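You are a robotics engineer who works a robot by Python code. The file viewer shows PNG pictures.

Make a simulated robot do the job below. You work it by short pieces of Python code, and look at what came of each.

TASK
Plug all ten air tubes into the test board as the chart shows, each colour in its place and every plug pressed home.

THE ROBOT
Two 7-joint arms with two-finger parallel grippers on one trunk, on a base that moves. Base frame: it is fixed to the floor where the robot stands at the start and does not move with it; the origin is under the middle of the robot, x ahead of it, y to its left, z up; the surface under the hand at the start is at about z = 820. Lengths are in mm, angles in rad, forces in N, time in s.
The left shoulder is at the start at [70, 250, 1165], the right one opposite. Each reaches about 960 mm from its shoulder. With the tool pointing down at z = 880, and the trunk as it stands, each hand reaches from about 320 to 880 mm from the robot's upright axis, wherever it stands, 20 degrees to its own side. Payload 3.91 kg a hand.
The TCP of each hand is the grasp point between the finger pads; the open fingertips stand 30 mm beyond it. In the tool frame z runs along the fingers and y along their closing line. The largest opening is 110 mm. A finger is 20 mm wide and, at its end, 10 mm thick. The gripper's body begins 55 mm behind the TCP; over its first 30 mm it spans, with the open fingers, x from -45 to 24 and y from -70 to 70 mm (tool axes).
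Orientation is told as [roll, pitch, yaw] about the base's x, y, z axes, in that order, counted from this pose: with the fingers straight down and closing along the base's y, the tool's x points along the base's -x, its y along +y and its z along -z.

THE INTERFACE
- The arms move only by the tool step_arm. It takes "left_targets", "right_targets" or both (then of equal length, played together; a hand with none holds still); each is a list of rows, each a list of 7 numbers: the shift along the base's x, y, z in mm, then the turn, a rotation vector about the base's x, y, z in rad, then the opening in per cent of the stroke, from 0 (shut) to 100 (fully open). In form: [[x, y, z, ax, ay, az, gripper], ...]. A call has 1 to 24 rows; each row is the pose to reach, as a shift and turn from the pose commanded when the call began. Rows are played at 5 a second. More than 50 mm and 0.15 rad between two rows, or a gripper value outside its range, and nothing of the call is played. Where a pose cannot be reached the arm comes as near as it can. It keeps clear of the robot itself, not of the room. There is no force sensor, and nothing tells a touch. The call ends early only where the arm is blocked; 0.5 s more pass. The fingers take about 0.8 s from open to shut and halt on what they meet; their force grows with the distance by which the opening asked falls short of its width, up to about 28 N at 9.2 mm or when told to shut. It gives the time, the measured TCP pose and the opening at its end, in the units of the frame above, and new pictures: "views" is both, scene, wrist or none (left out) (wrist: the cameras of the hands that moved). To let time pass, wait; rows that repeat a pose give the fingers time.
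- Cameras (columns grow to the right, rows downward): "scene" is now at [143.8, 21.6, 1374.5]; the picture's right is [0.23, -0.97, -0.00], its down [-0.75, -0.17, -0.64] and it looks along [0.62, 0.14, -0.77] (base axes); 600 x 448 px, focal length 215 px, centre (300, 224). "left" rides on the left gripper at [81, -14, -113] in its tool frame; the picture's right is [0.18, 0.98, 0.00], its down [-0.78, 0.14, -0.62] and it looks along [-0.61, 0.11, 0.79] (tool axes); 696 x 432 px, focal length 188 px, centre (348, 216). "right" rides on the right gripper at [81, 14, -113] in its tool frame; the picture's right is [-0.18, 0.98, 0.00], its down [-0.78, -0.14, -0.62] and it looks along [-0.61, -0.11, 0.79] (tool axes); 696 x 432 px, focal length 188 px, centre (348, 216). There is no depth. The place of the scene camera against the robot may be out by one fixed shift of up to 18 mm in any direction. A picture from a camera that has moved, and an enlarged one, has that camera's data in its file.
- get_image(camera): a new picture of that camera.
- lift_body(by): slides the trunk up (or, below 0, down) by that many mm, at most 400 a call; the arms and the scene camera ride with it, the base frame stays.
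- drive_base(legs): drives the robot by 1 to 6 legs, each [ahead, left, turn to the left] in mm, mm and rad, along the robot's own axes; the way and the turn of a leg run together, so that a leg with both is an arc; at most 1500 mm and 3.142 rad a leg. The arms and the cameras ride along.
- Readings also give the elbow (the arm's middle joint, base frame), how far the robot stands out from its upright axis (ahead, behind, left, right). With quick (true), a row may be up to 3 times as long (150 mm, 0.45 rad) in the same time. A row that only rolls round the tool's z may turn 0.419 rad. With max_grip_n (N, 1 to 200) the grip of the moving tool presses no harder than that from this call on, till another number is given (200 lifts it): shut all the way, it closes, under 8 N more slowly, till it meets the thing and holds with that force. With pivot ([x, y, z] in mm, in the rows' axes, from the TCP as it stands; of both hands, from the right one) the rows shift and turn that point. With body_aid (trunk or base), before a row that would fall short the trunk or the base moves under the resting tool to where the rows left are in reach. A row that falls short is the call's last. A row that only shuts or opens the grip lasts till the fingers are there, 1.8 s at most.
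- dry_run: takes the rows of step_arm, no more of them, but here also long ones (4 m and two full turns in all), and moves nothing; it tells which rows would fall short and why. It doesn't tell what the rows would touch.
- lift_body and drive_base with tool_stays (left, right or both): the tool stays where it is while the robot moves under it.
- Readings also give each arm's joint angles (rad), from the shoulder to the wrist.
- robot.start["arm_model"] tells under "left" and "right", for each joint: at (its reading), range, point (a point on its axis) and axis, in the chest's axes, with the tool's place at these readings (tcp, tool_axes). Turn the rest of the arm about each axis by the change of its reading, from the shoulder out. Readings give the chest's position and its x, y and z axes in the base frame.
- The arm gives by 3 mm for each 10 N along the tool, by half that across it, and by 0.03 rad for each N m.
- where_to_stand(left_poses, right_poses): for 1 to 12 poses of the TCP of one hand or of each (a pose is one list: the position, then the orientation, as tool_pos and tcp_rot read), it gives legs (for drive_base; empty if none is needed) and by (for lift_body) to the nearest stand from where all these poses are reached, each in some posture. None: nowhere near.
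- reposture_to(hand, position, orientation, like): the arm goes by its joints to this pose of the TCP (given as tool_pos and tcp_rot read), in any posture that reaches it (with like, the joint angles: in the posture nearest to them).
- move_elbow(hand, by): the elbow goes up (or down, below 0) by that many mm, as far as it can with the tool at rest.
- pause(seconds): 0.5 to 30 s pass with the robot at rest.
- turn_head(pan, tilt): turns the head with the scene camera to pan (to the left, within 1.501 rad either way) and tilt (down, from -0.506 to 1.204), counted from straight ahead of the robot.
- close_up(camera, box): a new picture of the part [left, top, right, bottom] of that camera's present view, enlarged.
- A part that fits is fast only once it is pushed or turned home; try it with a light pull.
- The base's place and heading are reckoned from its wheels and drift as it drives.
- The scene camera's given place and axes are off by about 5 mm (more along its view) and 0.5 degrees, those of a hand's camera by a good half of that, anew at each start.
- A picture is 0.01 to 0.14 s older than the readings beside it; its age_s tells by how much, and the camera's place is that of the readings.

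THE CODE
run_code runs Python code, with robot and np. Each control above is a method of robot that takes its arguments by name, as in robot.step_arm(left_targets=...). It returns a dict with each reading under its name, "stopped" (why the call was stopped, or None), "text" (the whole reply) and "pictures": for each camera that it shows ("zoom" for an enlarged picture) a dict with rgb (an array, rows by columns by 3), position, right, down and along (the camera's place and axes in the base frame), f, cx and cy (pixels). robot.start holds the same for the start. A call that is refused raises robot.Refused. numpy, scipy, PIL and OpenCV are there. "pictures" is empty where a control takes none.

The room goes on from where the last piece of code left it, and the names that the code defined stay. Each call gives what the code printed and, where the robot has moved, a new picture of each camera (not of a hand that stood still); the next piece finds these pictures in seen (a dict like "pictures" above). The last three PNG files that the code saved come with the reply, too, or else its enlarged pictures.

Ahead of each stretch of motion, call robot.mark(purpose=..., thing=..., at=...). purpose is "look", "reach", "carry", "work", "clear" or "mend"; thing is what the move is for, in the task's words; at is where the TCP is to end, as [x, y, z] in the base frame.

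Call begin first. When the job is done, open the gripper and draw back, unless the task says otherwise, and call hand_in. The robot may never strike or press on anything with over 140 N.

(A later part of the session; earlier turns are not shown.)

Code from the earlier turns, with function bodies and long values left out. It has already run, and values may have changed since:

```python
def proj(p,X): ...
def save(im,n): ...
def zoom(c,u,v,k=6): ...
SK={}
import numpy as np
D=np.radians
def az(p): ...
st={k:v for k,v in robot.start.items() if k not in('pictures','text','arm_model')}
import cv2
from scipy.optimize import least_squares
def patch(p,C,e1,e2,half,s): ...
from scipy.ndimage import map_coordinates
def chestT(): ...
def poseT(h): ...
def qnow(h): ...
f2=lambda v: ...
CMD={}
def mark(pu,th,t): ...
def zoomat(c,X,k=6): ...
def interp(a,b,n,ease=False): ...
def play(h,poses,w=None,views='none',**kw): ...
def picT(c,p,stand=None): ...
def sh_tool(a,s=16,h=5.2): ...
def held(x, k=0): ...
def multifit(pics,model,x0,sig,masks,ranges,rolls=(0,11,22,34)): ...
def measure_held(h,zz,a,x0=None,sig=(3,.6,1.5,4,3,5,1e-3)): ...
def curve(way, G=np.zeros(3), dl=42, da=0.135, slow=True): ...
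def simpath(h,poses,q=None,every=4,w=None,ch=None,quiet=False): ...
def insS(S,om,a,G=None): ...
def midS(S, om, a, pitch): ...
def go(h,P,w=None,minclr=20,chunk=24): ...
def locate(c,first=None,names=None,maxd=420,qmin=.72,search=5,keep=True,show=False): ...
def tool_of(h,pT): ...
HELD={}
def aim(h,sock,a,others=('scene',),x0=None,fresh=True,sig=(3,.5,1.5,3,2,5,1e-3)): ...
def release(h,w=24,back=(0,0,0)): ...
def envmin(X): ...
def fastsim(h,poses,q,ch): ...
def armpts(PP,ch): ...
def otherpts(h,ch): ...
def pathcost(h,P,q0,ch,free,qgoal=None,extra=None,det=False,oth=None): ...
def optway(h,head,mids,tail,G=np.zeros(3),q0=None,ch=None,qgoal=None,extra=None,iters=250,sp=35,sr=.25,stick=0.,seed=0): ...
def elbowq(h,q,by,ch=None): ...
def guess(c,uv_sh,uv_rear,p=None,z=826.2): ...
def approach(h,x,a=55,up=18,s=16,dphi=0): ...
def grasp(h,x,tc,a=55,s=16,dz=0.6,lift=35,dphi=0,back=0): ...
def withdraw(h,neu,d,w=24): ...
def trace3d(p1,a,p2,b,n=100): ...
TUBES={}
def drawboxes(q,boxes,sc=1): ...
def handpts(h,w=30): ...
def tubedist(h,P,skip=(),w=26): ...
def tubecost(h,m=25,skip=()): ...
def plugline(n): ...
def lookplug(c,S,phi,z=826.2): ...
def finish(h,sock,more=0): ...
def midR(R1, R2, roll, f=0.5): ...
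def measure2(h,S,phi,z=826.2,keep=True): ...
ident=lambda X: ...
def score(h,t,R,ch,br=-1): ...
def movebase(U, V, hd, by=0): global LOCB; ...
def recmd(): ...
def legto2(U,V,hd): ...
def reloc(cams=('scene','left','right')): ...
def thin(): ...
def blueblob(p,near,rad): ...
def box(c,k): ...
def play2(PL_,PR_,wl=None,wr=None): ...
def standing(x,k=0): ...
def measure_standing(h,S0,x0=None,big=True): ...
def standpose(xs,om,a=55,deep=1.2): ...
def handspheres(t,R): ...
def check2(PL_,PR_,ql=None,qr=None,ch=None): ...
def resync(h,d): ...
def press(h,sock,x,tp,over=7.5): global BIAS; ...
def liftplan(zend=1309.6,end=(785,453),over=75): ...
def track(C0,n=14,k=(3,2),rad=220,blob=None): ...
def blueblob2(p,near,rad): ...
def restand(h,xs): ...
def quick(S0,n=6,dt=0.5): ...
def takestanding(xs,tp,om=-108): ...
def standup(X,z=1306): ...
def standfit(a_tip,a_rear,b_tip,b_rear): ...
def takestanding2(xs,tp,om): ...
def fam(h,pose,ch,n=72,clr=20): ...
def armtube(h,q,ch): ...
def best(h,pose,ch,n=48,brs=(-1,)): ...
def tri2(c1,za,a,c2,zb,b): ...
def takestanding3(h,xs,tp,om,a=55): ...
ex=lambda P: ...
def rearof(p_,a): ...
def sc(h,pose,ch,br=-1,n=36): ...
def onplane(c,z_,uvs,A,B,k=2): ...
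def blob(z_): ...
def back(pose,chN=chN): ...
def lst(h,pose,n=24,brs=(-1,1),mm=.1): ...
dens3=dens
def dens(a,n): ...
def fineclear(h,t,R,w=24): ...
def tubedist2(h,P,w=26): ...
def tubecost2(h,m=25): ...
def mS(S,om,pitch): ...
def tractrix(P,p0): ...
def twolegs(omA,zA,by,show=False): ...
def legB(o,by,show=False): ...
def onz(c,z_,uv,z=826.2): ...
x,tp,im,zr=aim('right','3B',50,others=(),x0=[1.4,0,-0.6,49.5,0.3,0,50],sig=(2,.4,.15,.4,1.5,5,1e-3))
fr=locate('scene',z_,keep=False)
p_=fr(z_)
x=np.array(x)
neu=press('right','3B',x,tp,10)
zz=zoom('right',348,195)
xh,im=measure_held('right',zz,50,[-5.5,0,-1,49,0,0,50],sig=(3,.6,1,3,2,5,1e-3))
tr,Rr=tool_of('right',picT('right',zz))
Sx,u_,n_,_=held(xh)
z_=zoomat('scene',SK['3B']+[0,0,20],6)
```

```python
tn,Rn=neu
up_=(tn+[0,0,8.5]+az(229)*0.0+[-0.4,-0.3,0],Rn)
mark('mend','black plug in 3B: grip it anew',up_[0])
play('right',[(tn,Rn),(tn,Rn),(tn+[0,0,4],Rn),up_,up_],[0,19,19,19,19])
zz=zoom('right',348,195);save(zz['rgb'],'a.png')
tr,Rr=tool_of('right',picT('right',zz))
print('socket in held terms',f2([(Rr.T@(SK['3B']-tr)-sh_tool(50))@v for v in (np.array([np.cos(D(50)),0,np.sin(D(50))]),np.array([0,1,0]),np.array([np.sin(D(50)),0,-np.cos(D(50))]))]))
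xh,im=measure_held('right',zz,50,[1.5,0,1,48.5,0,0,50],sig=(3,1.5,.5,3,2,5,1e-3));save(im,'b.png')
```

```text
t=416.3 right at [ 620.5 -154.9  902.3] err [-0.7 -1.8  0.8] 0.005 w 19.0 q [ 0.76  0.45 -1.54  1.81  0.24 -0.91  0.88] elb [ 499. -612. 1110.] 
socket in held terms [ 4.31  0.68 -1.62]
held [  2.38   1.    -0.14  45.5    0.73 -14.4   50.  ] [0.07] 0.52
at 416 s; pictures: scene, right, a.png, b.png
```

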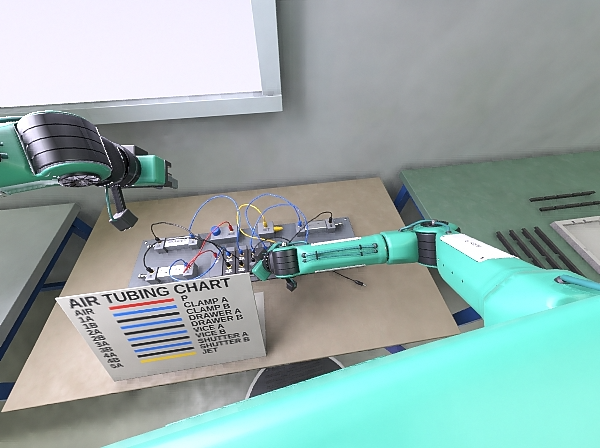

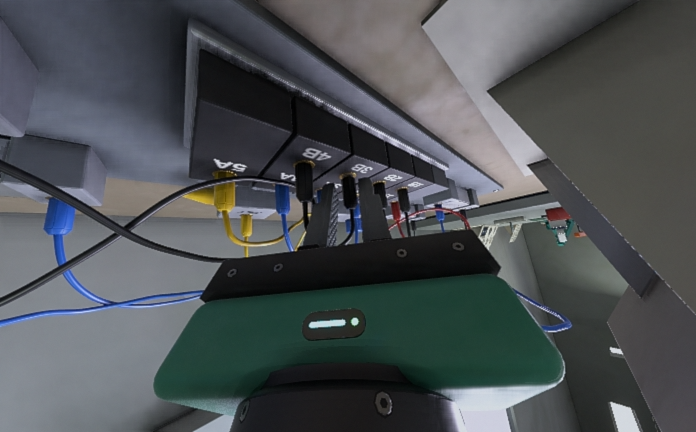

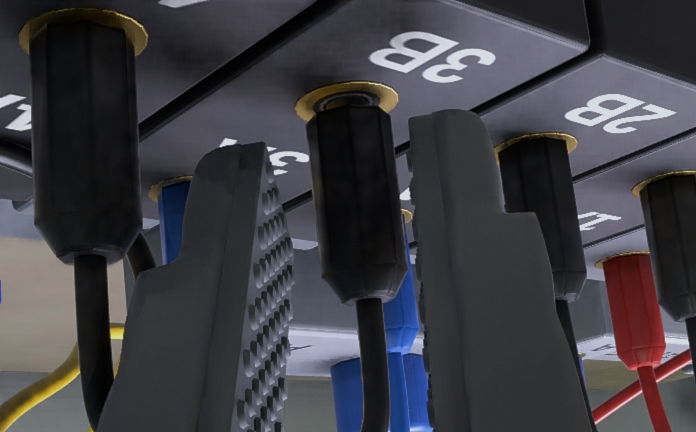

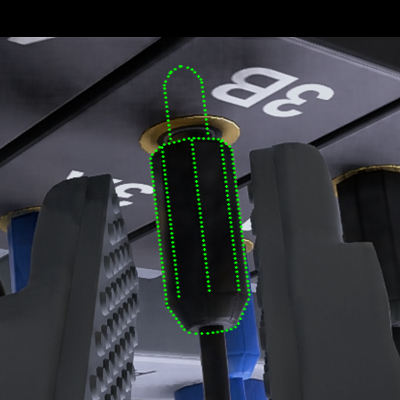

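```python
t1=CMD['right'][0]-az(229)*2.6+Rn[:,1]*0.7+[0,0,0.3]
mark('mend','press black plug home into 3B',t1-[0,0,2])
play('right',[(t1,Rn),(t1,Rn),(t1,Rn)],[19,19,0])
zz=zoom('right',348,195);xh,im=measure_held('right',zz,50,[2,0,1,48.5,0,0,50],sig=(3,.6,.5,2,2,5,1e-3));HELD['right']=xh
tr,Rr=tool_of('right',picT('right',zz));BIAS=(tr-CMD['right'][0])[2];print(tr-CMD['right'][0],poseT('right')[0]-CMD['right'][0])
g2=(t1+[0,0,-11.5],Rn);play('right',interp((t1,Rn),g2,4)+[g2])
z2_=zoom('right',348,195);save(np.hstack([zz['rgb'][:,180:520],z2_['rgb'][:,180:520]]),'a.png')
```

```text
t=417.4 right at [ 620.5 -151.7  903. ] err [-1.8 -1.   1.2] 0.007 w 12.0 q [ 0.77  0.44 -1.54  1.8   0.25 -0.92  0.88] elb [ 497. -611. 1109.] 
held [  2.4    0.58   1.83  49.2    2.33 -14.87  50.  ] [0.15] 0.36
[-1.2 -0.6  1.7] [-1.8 -1.   1.2]
t=418.5 right at [ 620.4 -152.6  899.2] err [-1.9 -1.9  8.9] 0.018 w 12.0 q [ 0.75  0.44 -1.54  1.79  0.22 -0.89  0.88] elb [ 494. -610. 1107.]
at 419 s; pictures: scene, right, a.png
```

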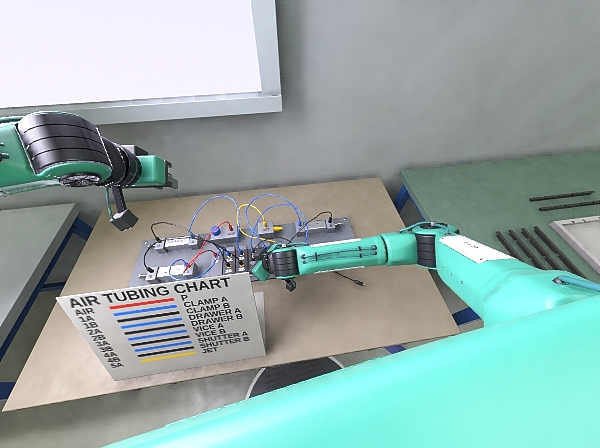

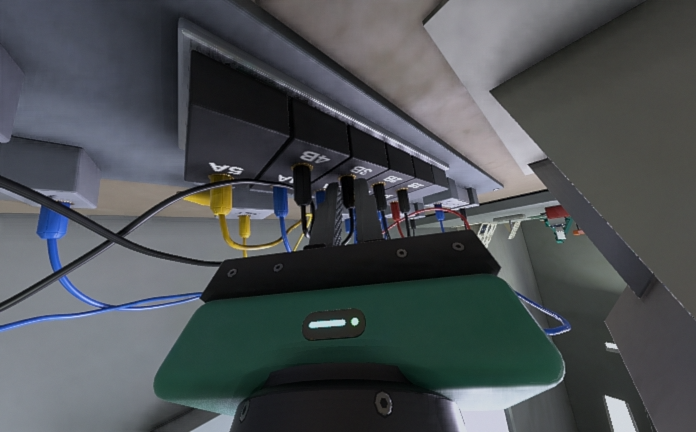

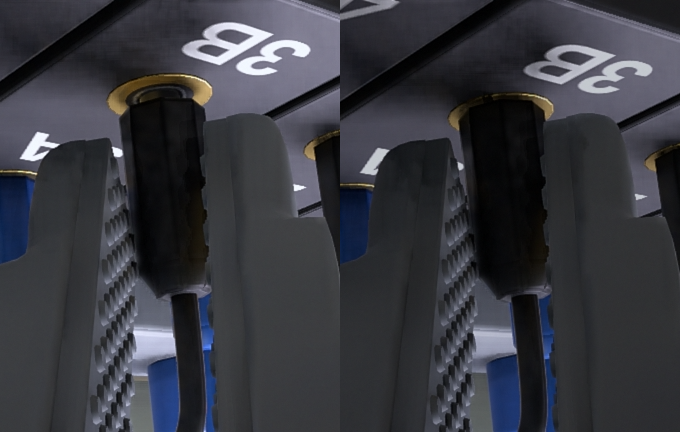

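```python
BIAS=1.4
mark('work','light pull on the plug in 3B',CMD['right'][0]+[0,0,9])
neu=finish('right','3B')
z_=zoomat('scene',[520,-480,826],5);save(cv2.resize(z_['rgb'],None,fx=2,fy=2,interpolation=cv2.INTER_CUBIC),'a.png')
```

```text
right sockets [] corr [0. 0. 0. 0. 0. 0.] res 
  shoulder-socket (by hand pose) [-1.07 -0.72  0.45] true-cmd [-2.19 -2.72  9.62]
t=419.6 right at [ 621.7 -153.1  899.4] err [-0.6 -2.4 -0.9] 0.006 w 12.0 q [ 0.76  0.44 -1.54  1.8   0.24 -0.91  0.87] elb [ 496. -614. 1110.] 
right sockets [] corr [0. 0. 0. 0. 0. 0.] res 
  shoulder-socket (by hand pose) [-0.78 -0.14  0.14] true-cmd [-1.4  -1.62 -0.27]
pull moved it -0.31
at 420 s; pictures: scene, g.png, a.png
```

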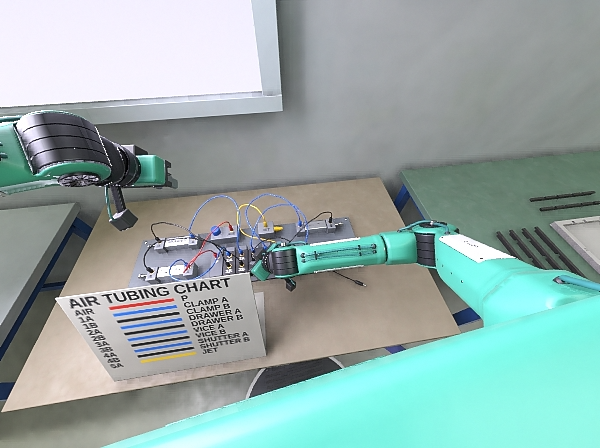

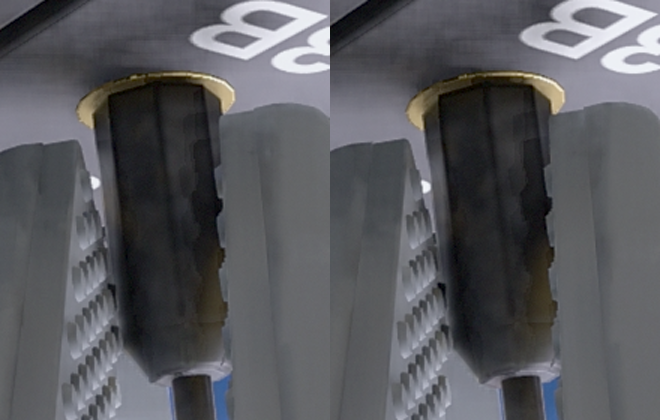

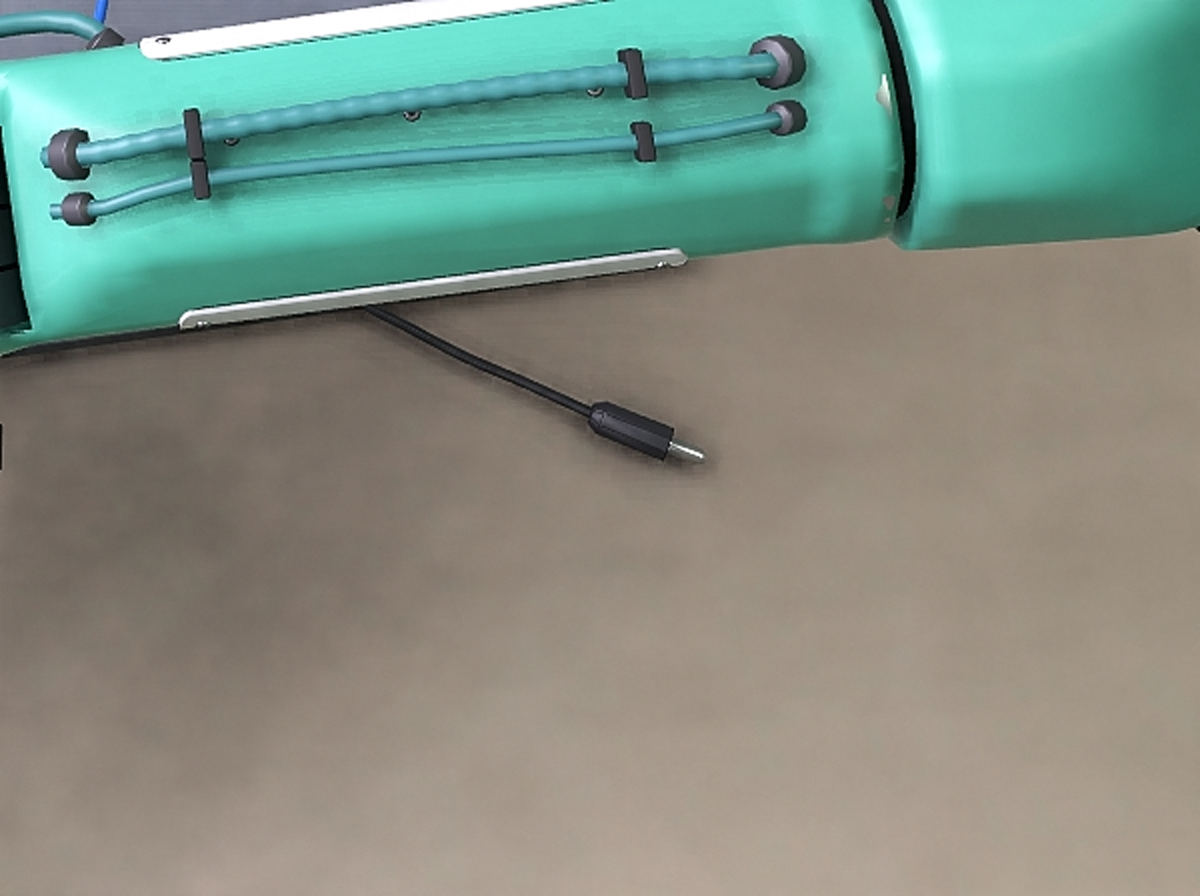

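```python
a_=onz('scene',z_,(668/2,444/2));b_=onz('scene',z_,(592/2,414/2));ph=np.degrees(np.arctan2(*(a_-b_)[1::-1]));print(a_,ph)
o=lookplug('scene',a_[:2],ph);save(o[1],'f_left.png');kR=o[0]
for a_,dp in ((52,0),(50,0),(50,6),(47,0),(47,6),(44,5)):
    g=approach('right',kR,a_,0,17,dp);print(a_,dp,fineclear('right',*g),tubedist2('right',[g]).round(0),best('right',g,chestT()))
```

```text
[ 518.  -503.8  826.2] -121.73283482832251
scene sockets [] corr [0. 0. 0. 0. 0. 0.] res 
scene plug [ 517.8  -503.79  826.2  -121.38   -0.02   23.52] [0.19]
52 0 {'rail': '-0 vice', 'body': '5 vice', 'block': '13 vice', 'fing': '27 board', 'cam': '126 vice'} [2.] br-1 sw[-150,90] sw68 mg0.35 clr41 tube16 q[ 1.18  0.45 -2.2   1.54  1.48 -1.66  0.34]
50 0 {'rail': '2 vice', 'body': '8 vice', 'block': '17 vice', 'fing': '27 board', 'cam': '129 vice'} [9.] br-1 sw[-150,98] sw68 mg0.37 clr47 tube22 q[ 1.19  0.47 -2.2   1.56  1.47 -1.63  0.34]
50 6 {'rail': '-2 vice', 'body': '8 vice', 'block': '24 board', 'fing': '28 board', 'cam': '132 vice'} [24.] br-1 sw[-158,98] sw68 mg0.35 clr49 tube32 q[ 1.19  0.45 -2.22  1.59  1.41 -1.64  0.32]
47 0 {'rail': '6 vice', 'body': '12 vice', 'block': '21 vice', 'fing': '28 board', 'cam': '134 vice'} [21.] br-1 sw[-158,98] sw68 mg0.37 clr56 tube31 q[ 1.2   0.49 -2.2   1.6   1.44 -1.59  0.35]
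47 6 {'rail': '2 vice', 'body': '12 vice', 'block': '28 board', 'fing': '29 board', 'cam': '136 vice'} [33.] br-1 sw[-158,98] sw68 mg0.35 clr58 tube39 q[ 1.21  0.48 -2.22  1.63  1.38 -1.6   0.32]
44 5 {'rail': '6 vice', 'body': '16 vice', 'block': '31 vice', 'fing': '30 board', 'cam': '140 vice'} [41.] br-1 sw[-158,98] sw68 mg0.35 clr66 tube46 q[ 1.22  0.51 -2.21  1.66  1.37 -1.56  0.34]
at 420 s; pictures: f_left.png
```

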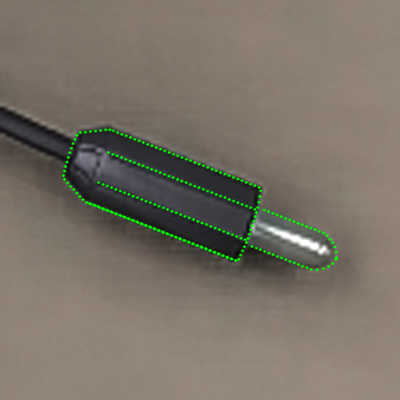

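```python
A6=42;S6=18.5;G6=sh_tool(A6,S6)
TUBES['tmp']=dens3(np.array([(635,-136,895),(640,-140,935),(655,-175,965),(645,-240,950),(610,-330,900),(570,-415,850)],float))[0]
t,R=neu;hovR=approach('right',kR,A6,22,S6,0);upR=(hovR[0]+[-5,-5,45],hovR[1]);print(fineclear('right',*approach('right',kR,A6,0,S6,0)))
w1=(t+az(235)*24+[0,0,38],R);w2=insS([575,-290,985],238,48)
Pa=curve([(t,R),w1,w2],G6);pathcost('right',Pa,qnow('right'),chestT(),(t,w2[0]),det=True);print(tubedist2('right',Pa,w=20).round(0));qa=fastsim('right',Pa,qnow('right'),chestT())[0][-1]
for by in (0,30,60):
    q_=elbowq('right',qa,by) if by else qa;Pb=curve([w2,midS([530,-450,965],-121,A6,40),upR,hovR],G6);print(by,end=' ');pathcost('right',Pb+[approach('right',kR,A6,0,S6,0)],q_,chestT(),(w2[0],hovR[0]),det=True)
print(tubedist2('right',Pb).round(0))
```

```text
{'rail': '12 vice', 'body': '19 vice', 'block': '27 vice', 'fing': '29 board', 'cam': '141 vice'}
rows 7 cost 3.28 margin 0.22(j4) arm 42 hand 7 self 163 other 999 step 0.12 min|q6| 0.81 err 0.001 qend [ 0.89  0.96 -1.56  2.3   0.47 -0.81  0.68] elbow [ 450. -779. 1221.]
[ 2.  5. 25. 38. 56. 70. 78.]
0 rows 15 cost 6.44 margin 0.17(j4) arm 68 hand -11 self 182 other 999 step 0.13 min|q6| 0.84 err 0.003 qend [ 1.03  0.62 -1.92  1.66  1.23 -1.7   0.33] elbow [ 533. -670. 1196.]
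30 rows 15 cost 6.40 margin 0.17(j4) arm 68 hand -11 self 182 other 999 step 0.15 min|q6| 0.79 err 0.003 qend [ 1.16  0.57 -2.11  1.66  1.35 -1.58  0.36] elbow [ 560. -651. 1228.]
60 rows 15 cost 6.47 margin 0.17(j4) arm 68 hand -11 self 182 other 999 step 0.17 min|q6| 0.74 err 0.003 qend [ 1.3   0.47 -2.33  1.66  1.49 -1.42  0.39] elbow [ 589. -617. 1266.]
[ 84.  93. 107. 115. 120. 123. 123. 121. 117. 110.  88.  68.  44.  30.]
at 420 s; pictures: none, as the robot has not moved
```

```python
w2=insS([585,-280,968],238,46)
Pw=curve([(t,R),w1,w2,midS([535,-450,955],-121,A6,38),upR,hovR],G6);pathcost('right',Pw,qnow('right'),chestT(),(t,hovR[0]),det=True);print(tubedist2('right',Pw,w=20).round(0))
w=simpath('right',Pw,quiet=True)[1];assert w[0]>30 and w[2]>.15,w
mark('clear','black tube in 3B',Pw[5][0])
play('right',[(t,R),(t,R)]+Pw[:6],[0,20]+[20,20,20,24,24,24])
mark('reach','free plug of the black tube for VICE B',hovR[0])
go('right',Pw[6:],24)
xk,tp,zz=measure2('right',kR,kR[3])
```

```text
rows 19 cost 7.71 margin 0.22(j4) arm 42 hand 11 self 165 other 999 step 0.15 min|q6| 0.79 err 0.003 qend [ 1.07  0.64 -1.93  1.72  1.27 -1.72  0.35] elbow [ 538. -676. 1211.]
[  3.   5.  23.  30.  46.  62.  76.  87.  97. 105. 110. 113. 114. 112. 107.  88.  69.  44.  30.]
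t=422.6 right at [ 566.9 -316.3 1000.8] err [-2.6 -3.3  0.9] 0.008 w 23.7 q [ 0.9   0.96 -1.59  2.27  0.48 -0.8   0.68] elb [ 452. -779. 1224.] 
t=425.6 right at [ 533.1 -479.3  872.8] err [-0.9 -2.1  0.8] 0.009 w 23.7 q [ 1.05  0.64 -1.91  1.73  1.25 -1.74  0.36] elb [ 534. -681. 1209.] 
   predicted [ 1.08  0.63 -1.93  1.72  1.27 -1.72  0.35]
right sockets [] corr [0. 0. 0. 0. 0. 0.] res 
plug [ 518.25 -502.26  826.2  -122.73    0.01   26.25] [0.08] 0.51 free z 824.2 true-cmd [-1.5 -1.1 -0.8]
at 426 s; pictures: scene, right, fit.png
```

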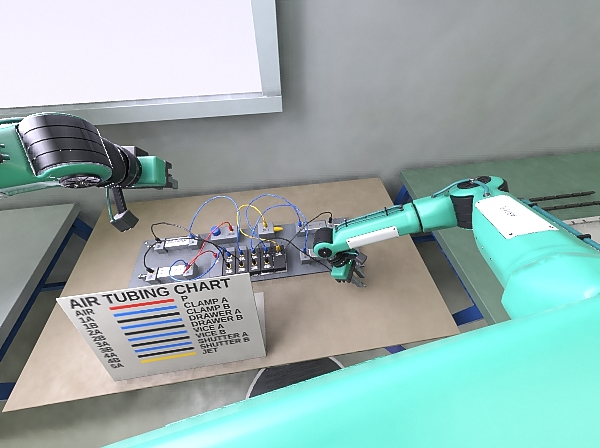

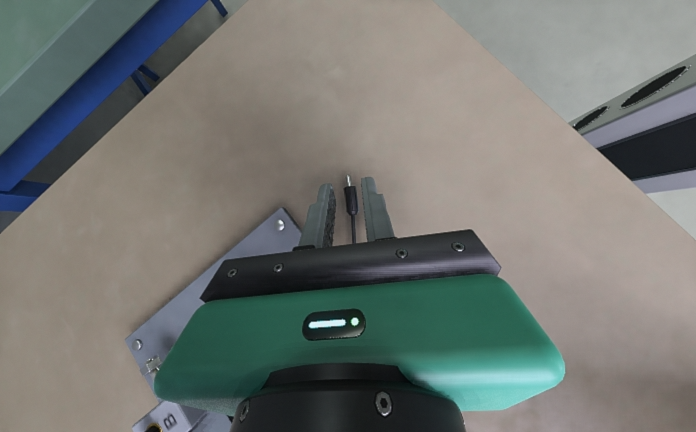

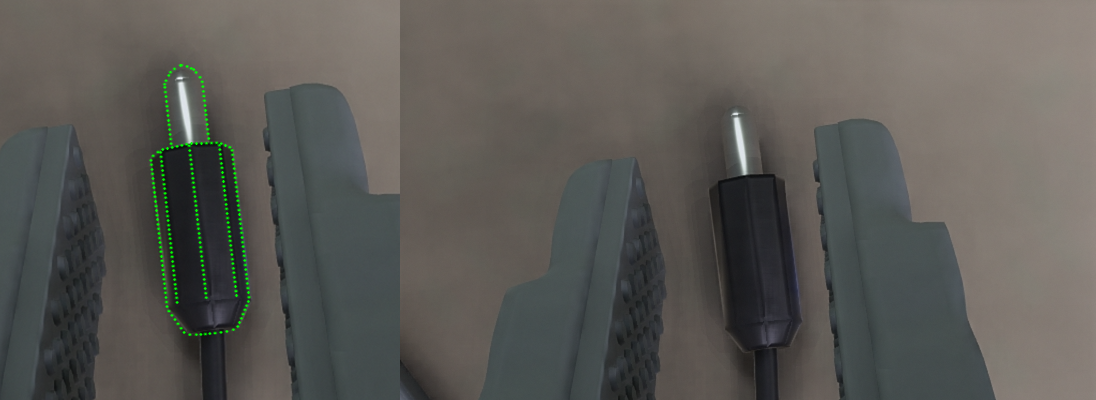

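```python
o=grasp('right',xk,tp[0]+[0,0,1.8],a=A6,s=S6,dz=0.1)
del TUBES['tmp'];g0=CMD['right'];S0=g0[0]+g0[1]@G6
def mS6(S,om,pitch):
    t_,R_=midS(S,om,A6,pitch);return np.array(S,float)-R_@G6,R_
hv=mS6(SK['VB']+[0,0,23],-108,90)
P5=optway('right',[g0,mS6(S0+[8,12,42],-122,3)],[mS6([570,-470,925],-118,38),mS6([620,-450,935],-112,72)],[mS6(SK['VB']+[-4,-2,50],-108,90),hv],G=G6,extra=tubecost2('right'),iters=80,sp=5,sr=.05,stick=.2)
print(tubedist2('right',P5).round(0),fineclear('right',*mS6(SK['VB'],-108,90)))
```

```text
t=427.1 right at [ 534.9 -477.3  851.1] err [-1.7 -2.3  1. ] 0.003 w 11.6 q [ 1.04  0.62 -1.92  1.68  1.26 -1.7   0.35] elb [ 535. -671. 1200.] 
held [  3.57   0.3    0.09  43.99  -0.44 -11.34  42.  ] [0.06] 0.51
rows 15 cost 4.00 margin 0.29(j6) arm 89 hand 9 self 264 other 312 step 0.28 min|q6| 0.34 err 0.002 qend [ 0.79  1.16 -1.52  1.81  1.96 -0.34 -1.11] elbow [ 392. -829. 1250.]
  vias [array([ 570., -470.,  926.]), array([ 618., -451.,  933.])]
[ 49.  69.  95. 106. 110. 112. 111. 109. 113. 102.  93.  85.  80.  81.  87.] {'rail': '64 rodv', 'body': '77 rodv', 'block': '97 vice', 'fing': '18 vice', 'cam': '87 board'}
at 427 s; pictures: scene, right, 1641_zoom.png
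```

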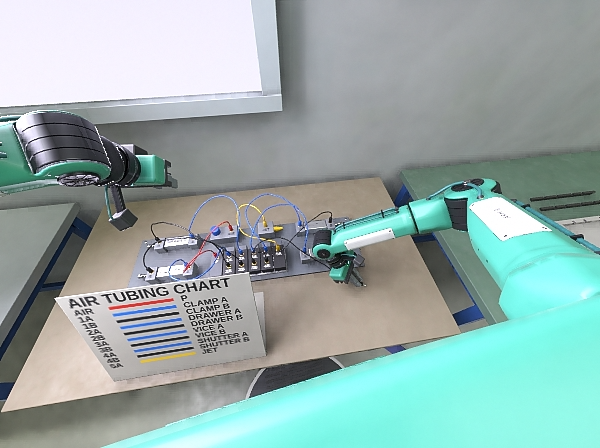

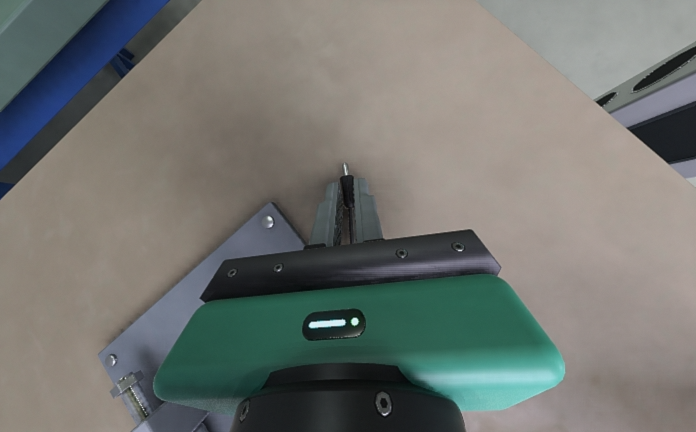

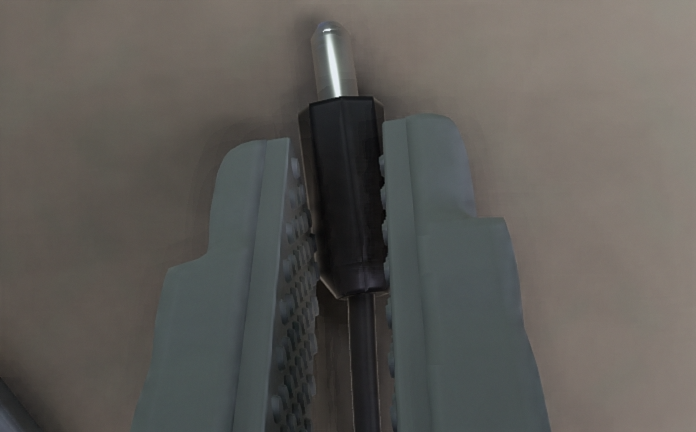

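```python
mark('carry','black tube to VICE B',hv[0])
go('right',P5)
x,tp,im,zr=aim('right','VB',A6,others=('scene',));save(im,'f_right.png');save(zr['rgb'],'o_right.png')
```

```text
t=430.6 right at [ 641.3 -466.   921.7] err [-1.7 -2.8  0.2] 0.008 w 11.6 q [ 0.79  1.17 -1.52  1.82  1.96 -0.33 -1.12] elb [ 390. -833. 1251.] 
   predicted [ 0.79  1.16 -1.52  1.81  1.96 -0.34 -1.12]
right sockets ['VB'] corr [ 0.31  0.49  0.17 -0.58  0.33  0.09] res [0.]
scene sockets ['VB'] corr [ 0.05  0.1  -0.02 -0.54  0.27  0.06] res [0.]
held [ 4.2   0.05 -1.81 43.14  0.39 28.88 42.  ] [0.09 0.3 ] 0.8
tip-socket [-1.9  -1.18  8.28] lean deg [-0.08  1.37] true-cmd [-2.47 -3.3   0.71] [ 2.9   1.15 -4.67]
at 431 s; pictures: scene, right, f_right.png, o_right.png
```

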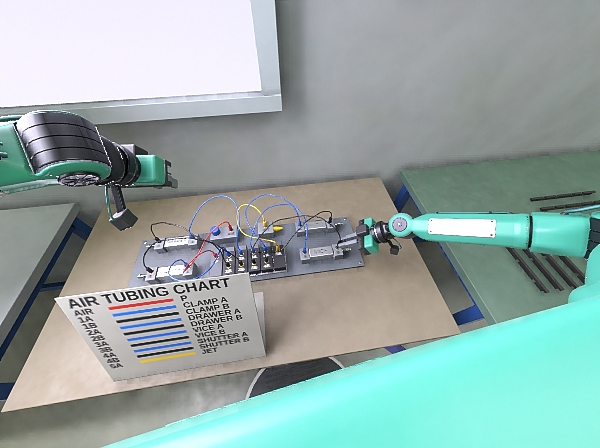

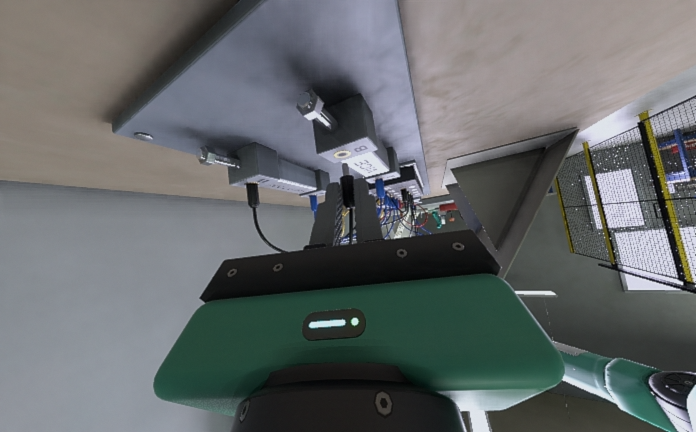

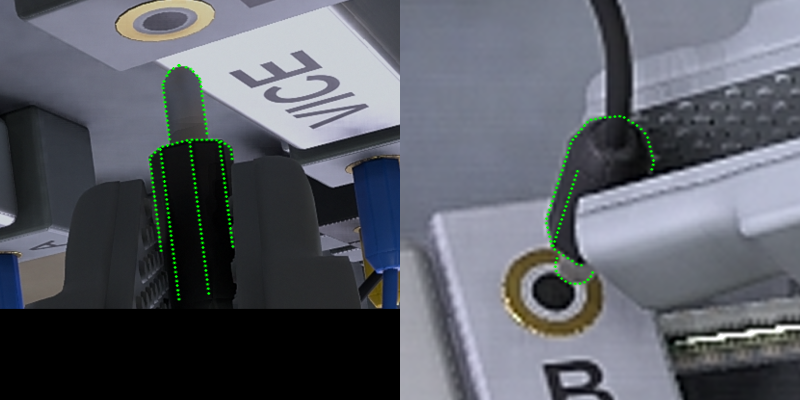

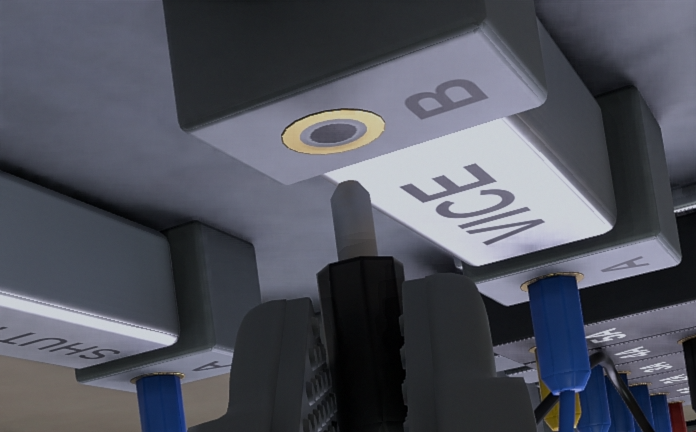

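```python
mark('work','press black plug into VICE B',CMD['right'][0]-[0,0,22])
neu=press('right','VB',x,tp,9.5)
```

```text
t=432.3 right at [ 642.4 -463.8  899.5] err [-2.4 -2.5  9.2] 0.014 w 11.5 q [ 0.73  1.13 -1.49  1.77  1.98 -0.32 -1.18] elb [ 389. -826. 1236.] 
right sockets [] corr [0. 0. 0. 0. 0. 0.] res 
  shoulder-socket (by hand pose) [ 1.04  1.86 -0.14] true-cmd [-1.68 -1.72  9.73]
t=433.1 right at [ 644.6 -463.4  900. ] err [-0.2 -2.1 -1.1] 0.004 w 11.5 q [ 0.76  1.13 -1.52  1.78  1.93 -0.32 -1.11] elb [ 394. -824. 1242.] 
right sockets [] corr [0. 0. 0. 0. 0. 0.] res 
  shoulder-socket (by hand pose) [ 0.67  2.15 -0.86] true-cmd [-1.75 -0.92 -1.36]
pull moved it -0.72
at 433 s; pictures: scene, right, g.png
```

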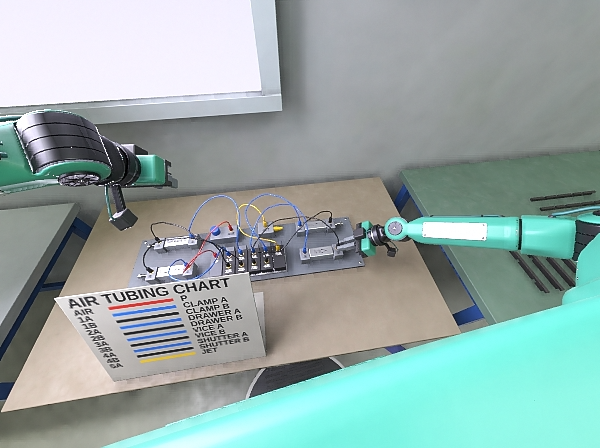

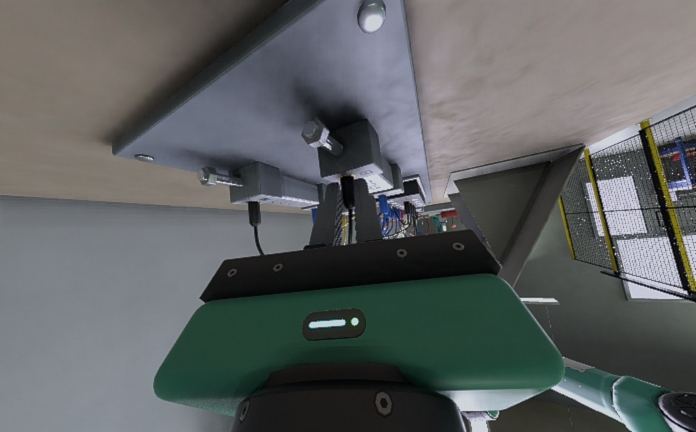

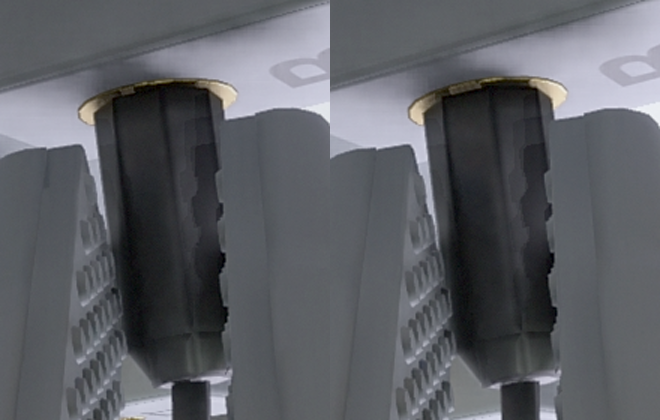

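```python
t,R=neu
endR=mS6([600,-570,1080],-105,90)
Pw=curve([(t,R),(t+az(-108)*38+[0,0,32],R),endR],G6);pathcost('right',Pw,qnow('right'),chestT(),(t,endR[0]),det=True)
mark('clear','black tube in VICE B',endR[0])
play('right',[(t,R),(t,R)]+Pw,[0,24]+[24,30,45]+[70]*(len(Pw)-3))
ps=zoomat('scene',[700,-115,900],2.3);save(cv2.resize(ps['rgb'],None,fx=2.4,fy=2.4,interpolation=cv2.INTER_CUBIC),'a.png')
tiles=[];ZZ={}
for n in ['P','1A','2A','3A','4A','5A','AIR','1B','2B','3B','4B','JET','CA','CB','DA','DB','VA','VB','SA','SB']:
    z_=zoomat('scene',SK[n]+[0,0,12],6);ZZ[n]=z_;p_=picT('scene',z_);uv=proj(p_,SK[n]+[0,0,12]);pm=p_['f']/((SK[n]-p_['position'])@p_['along']);s=200/(48*pm)
    im=cv2.warpAffine(z_['rgb'],np.array([[s,0,100-s*uv[0]],[0,s,100-s*uv[1]]]),(200,200),flags=cv2.INTER_CUBIC);cv2.putText(im,n,(2,14),0,.55,(0,255,0),2);tiles.append(im)
save(np.vstack([np.hstack(tiles[i:i+5]) for i in range(0,20,5)]),'b.png')
```

```text
rows 8 cost 3.62 margin 0.45(j4) arm 158 hand 5 self 309 other 999 step 0.09 min|q6| 0.35 err 0.002 qend [ 0.83  1.67 -1.28  2.06  2.33 -0.71 -1.36] elbow [ 259. -886. 1392.]
t=435.7 right at [ 592.4 -597.3 1112.1] err [-1.4 -4.3  1. ] 0.01 w 70.3 q [ 0.76  1.69 -1.22  2.07  2.35 -0.69 -1.38] elb [ 256. -884. 1400.]
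at 436 s; pictures: scene, right, a.png, b.png
```

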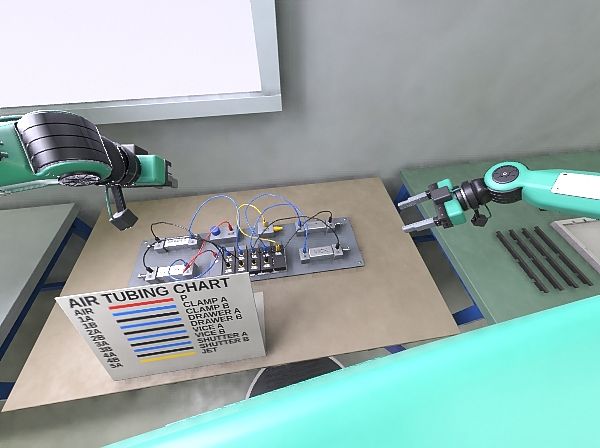

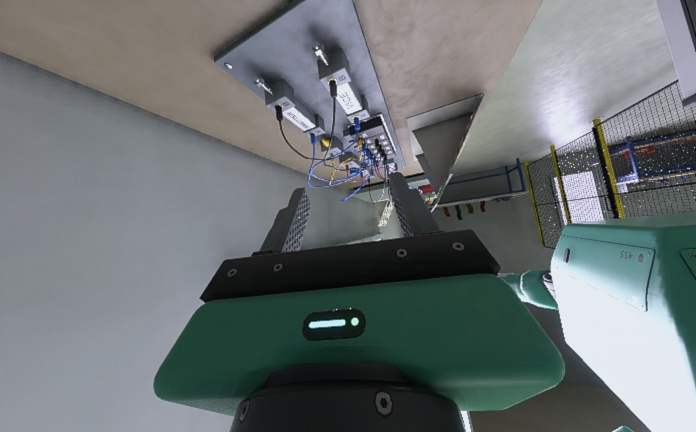

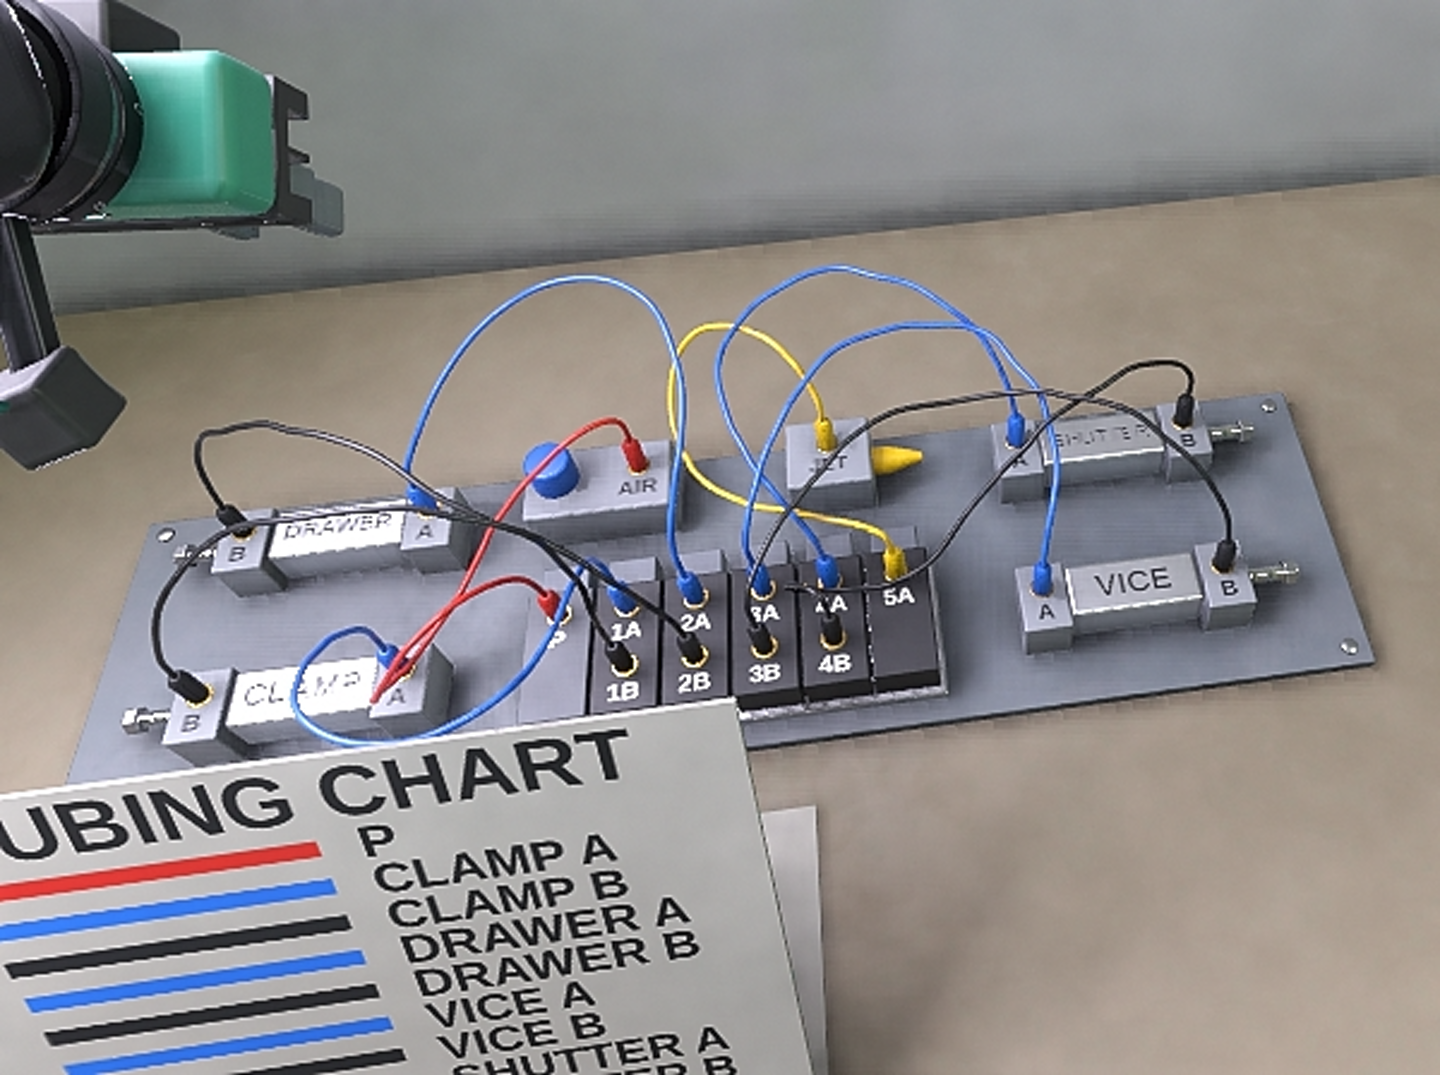

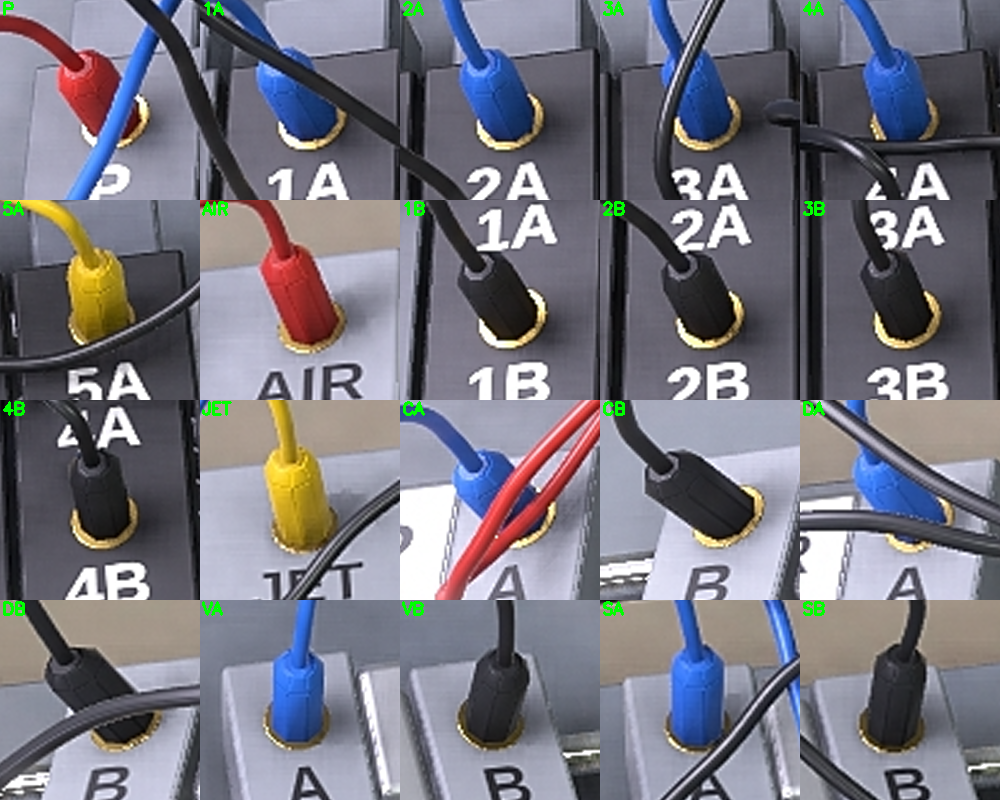

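```python
rows=[];tiles=[]
for n,z_ in ZZ.items():
    p_=picT('scene',z_);C=SK[n].copy();s=8
    im,ok,g=patch(p_,C,np.array([1.,0,0]),np.array([0,1.,0]),13,s);f=im.astype(np.float32);gold=cv2.GaussianBlur(f[...,0]+f[...,1]-2*f[...,2],(0,0),1.5)
    d_=(p_['position']-C)[:2];th0=np.arctan2(d_[1],d_[0]);pts=[]
    for th in th0+np.linspace(-1.7,1.7,40):
        rr=np.arange(7,11.5,.1);v=map_coordinates(gold,[(rr*np.sin(th)+13)*s-.5,(rr*np.cos(th)+13)*s-.5],order=1);gd=v[:-4]-v[4:];j=gd.argmax()
        if gd[j]>12: pts.append((rr[j+2]*np.cos(th),rr[j+2]*np.sin(th)))
    pts=np.array(pts);c=least_squares(lambda c:np.hypot(pts[:,0]-c[0],pts[:,1]-c[1])-8.6,[0,0],loss='soft_l1',f_scale=.15).x if len(pts)>8 else np.zeros(2)
    xf,rms,imf,q=multifit([p_],standing,[C[0]+c[0],C[1]+c[1],C[2],0,0,0],[.03,.03,2,.05,.05,5],None,(1.5,1,.7,.5,.4))
    rows.append(f'{n}:{xf[2]-C[2]:+.1f}');t_=cv2.resize(imf,(200,200),interpolation=cv2.INTER_AREA);cv2.putText(t_,rows[-1],(2,14),0,.55,(255,0,255),2);tiles.append(t_)
print(rows);save(np.vstack([np.hstack(tiles[i:i+5]) for i in range(0,20,5)]),'b.png')
zc=zoom('scene',160,335,2.6);save(cv2.resize(zc['rgb'],None,fx=1.6,fy=1.6,interpolation=cv2.INTER_CUBIC),'a.png')
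print(st['left_gripper_width'],st['right_gripper_width'])
```

```text
['P:+0.9', '1A:+0.2', '2A:-0.1', '3A:+0.1', '4A:-1.1', '5A:-2.5', 'AIR:-0.8', '1B:-0.2', '2B:-0.6', '3B:-0.3', '4B:-0.6', 'JET:-2.7', 'CA:-0.8', 'CB:-0.9', 'DA:-0.9', 'DB:-0.9', 'VA:-0.8', 'VB:-1.8', 'SA:+0.0', 'SB:-2.2']
23.7 70.3
at 436 s; pictures: b.png, a.png
```

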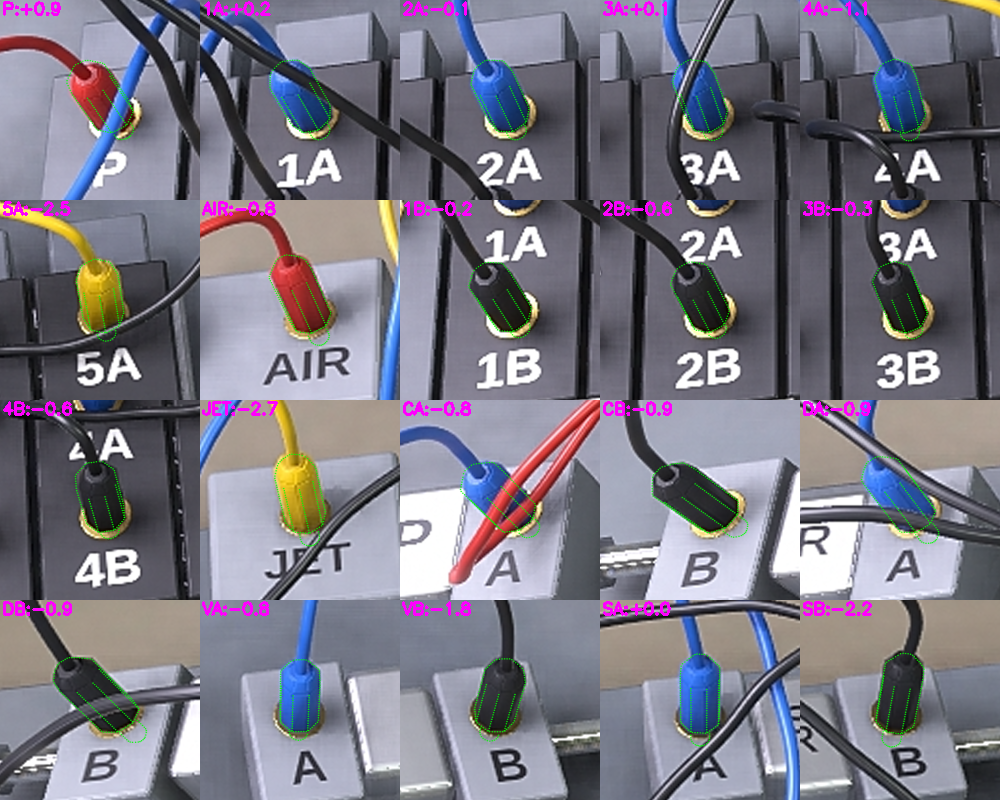

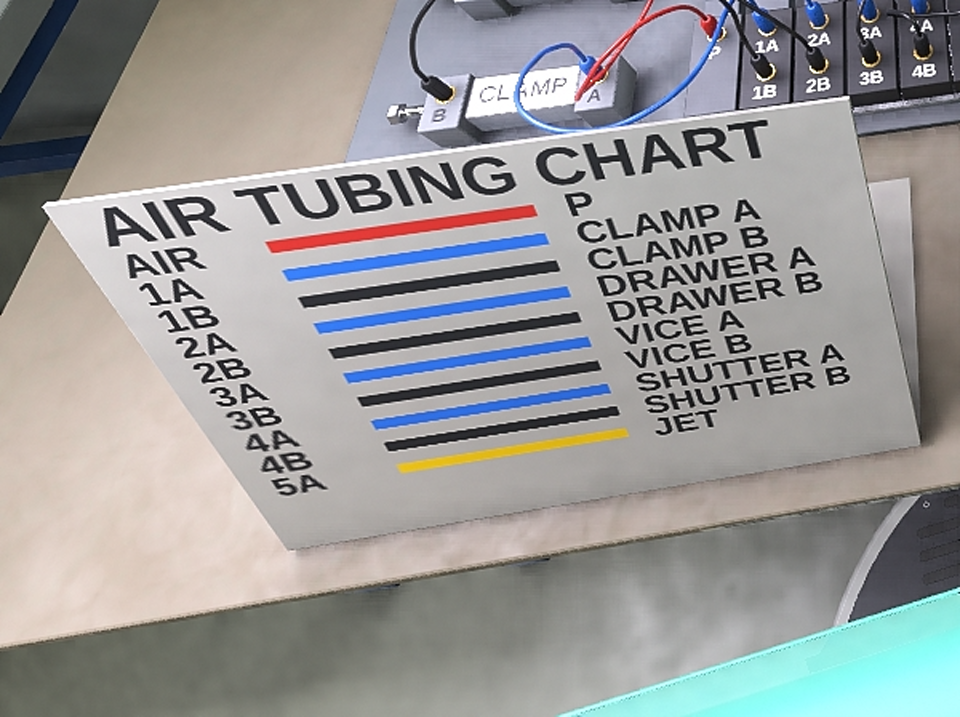

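```python
tiles=[]
for n in ('P','2A','AIR','1B'):
    z_=zoomat('scene',SK[n]+[0,0,12],6);p_=picT('scene',z_);uv=proj(p_,SK[n]+[0,0,14]);pm=p_['f']/((SK[n]-p_['position'])@p_['along']);s=400/(42*pm)
    im=cv2.warpAffine(z_['rgb'],np.array([[s,0,200-s*uv[0]+(s-1)/2],[0,s,200-s*uv[1]+(s-1)/2]]),(400,400),flags=cv2.INTER_CUBIC);th=np.linspace(0,2*np.pi,40)
    for r_,dz in ((8.6,0),(3.9,28.2)):
        for q_ in proj(p_,SK[n]+np.stack([r_*np.cos(th),r_*np.sin(th),np.full(40,dz)],1)): cv2.circle(im,tuple(np.round((q_-uv)*s+199.5).astype(int)),1,(0,255,0),-1)
    tiles.append(im)
save(np.hstack(tiles),'a.png')
```

```text
at 436 s; pictures: a.png
```

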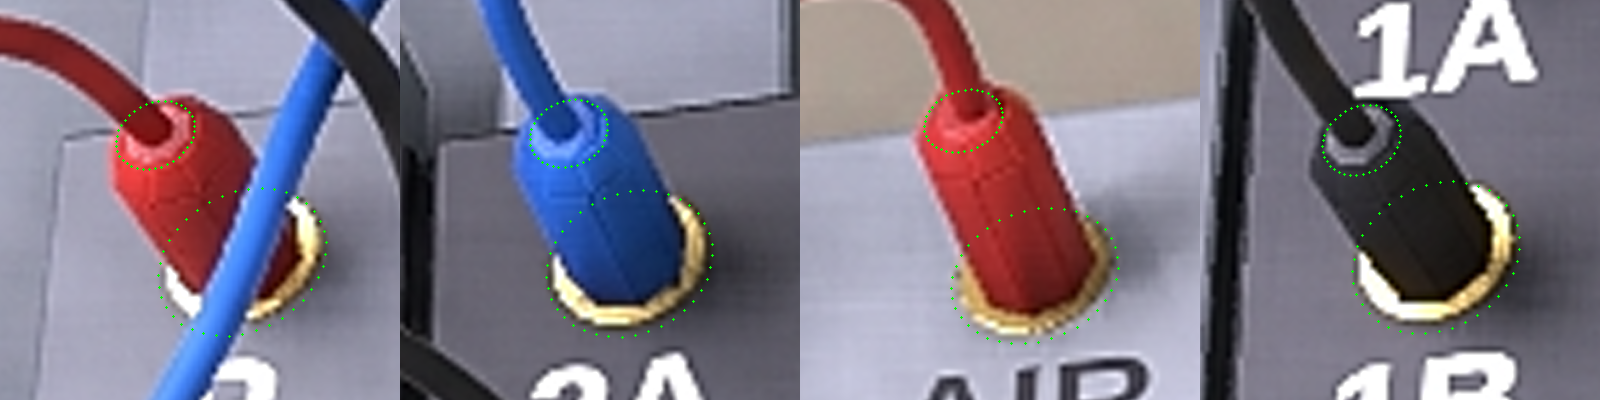

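Request:
hand_in()

```text
Handed in.
```

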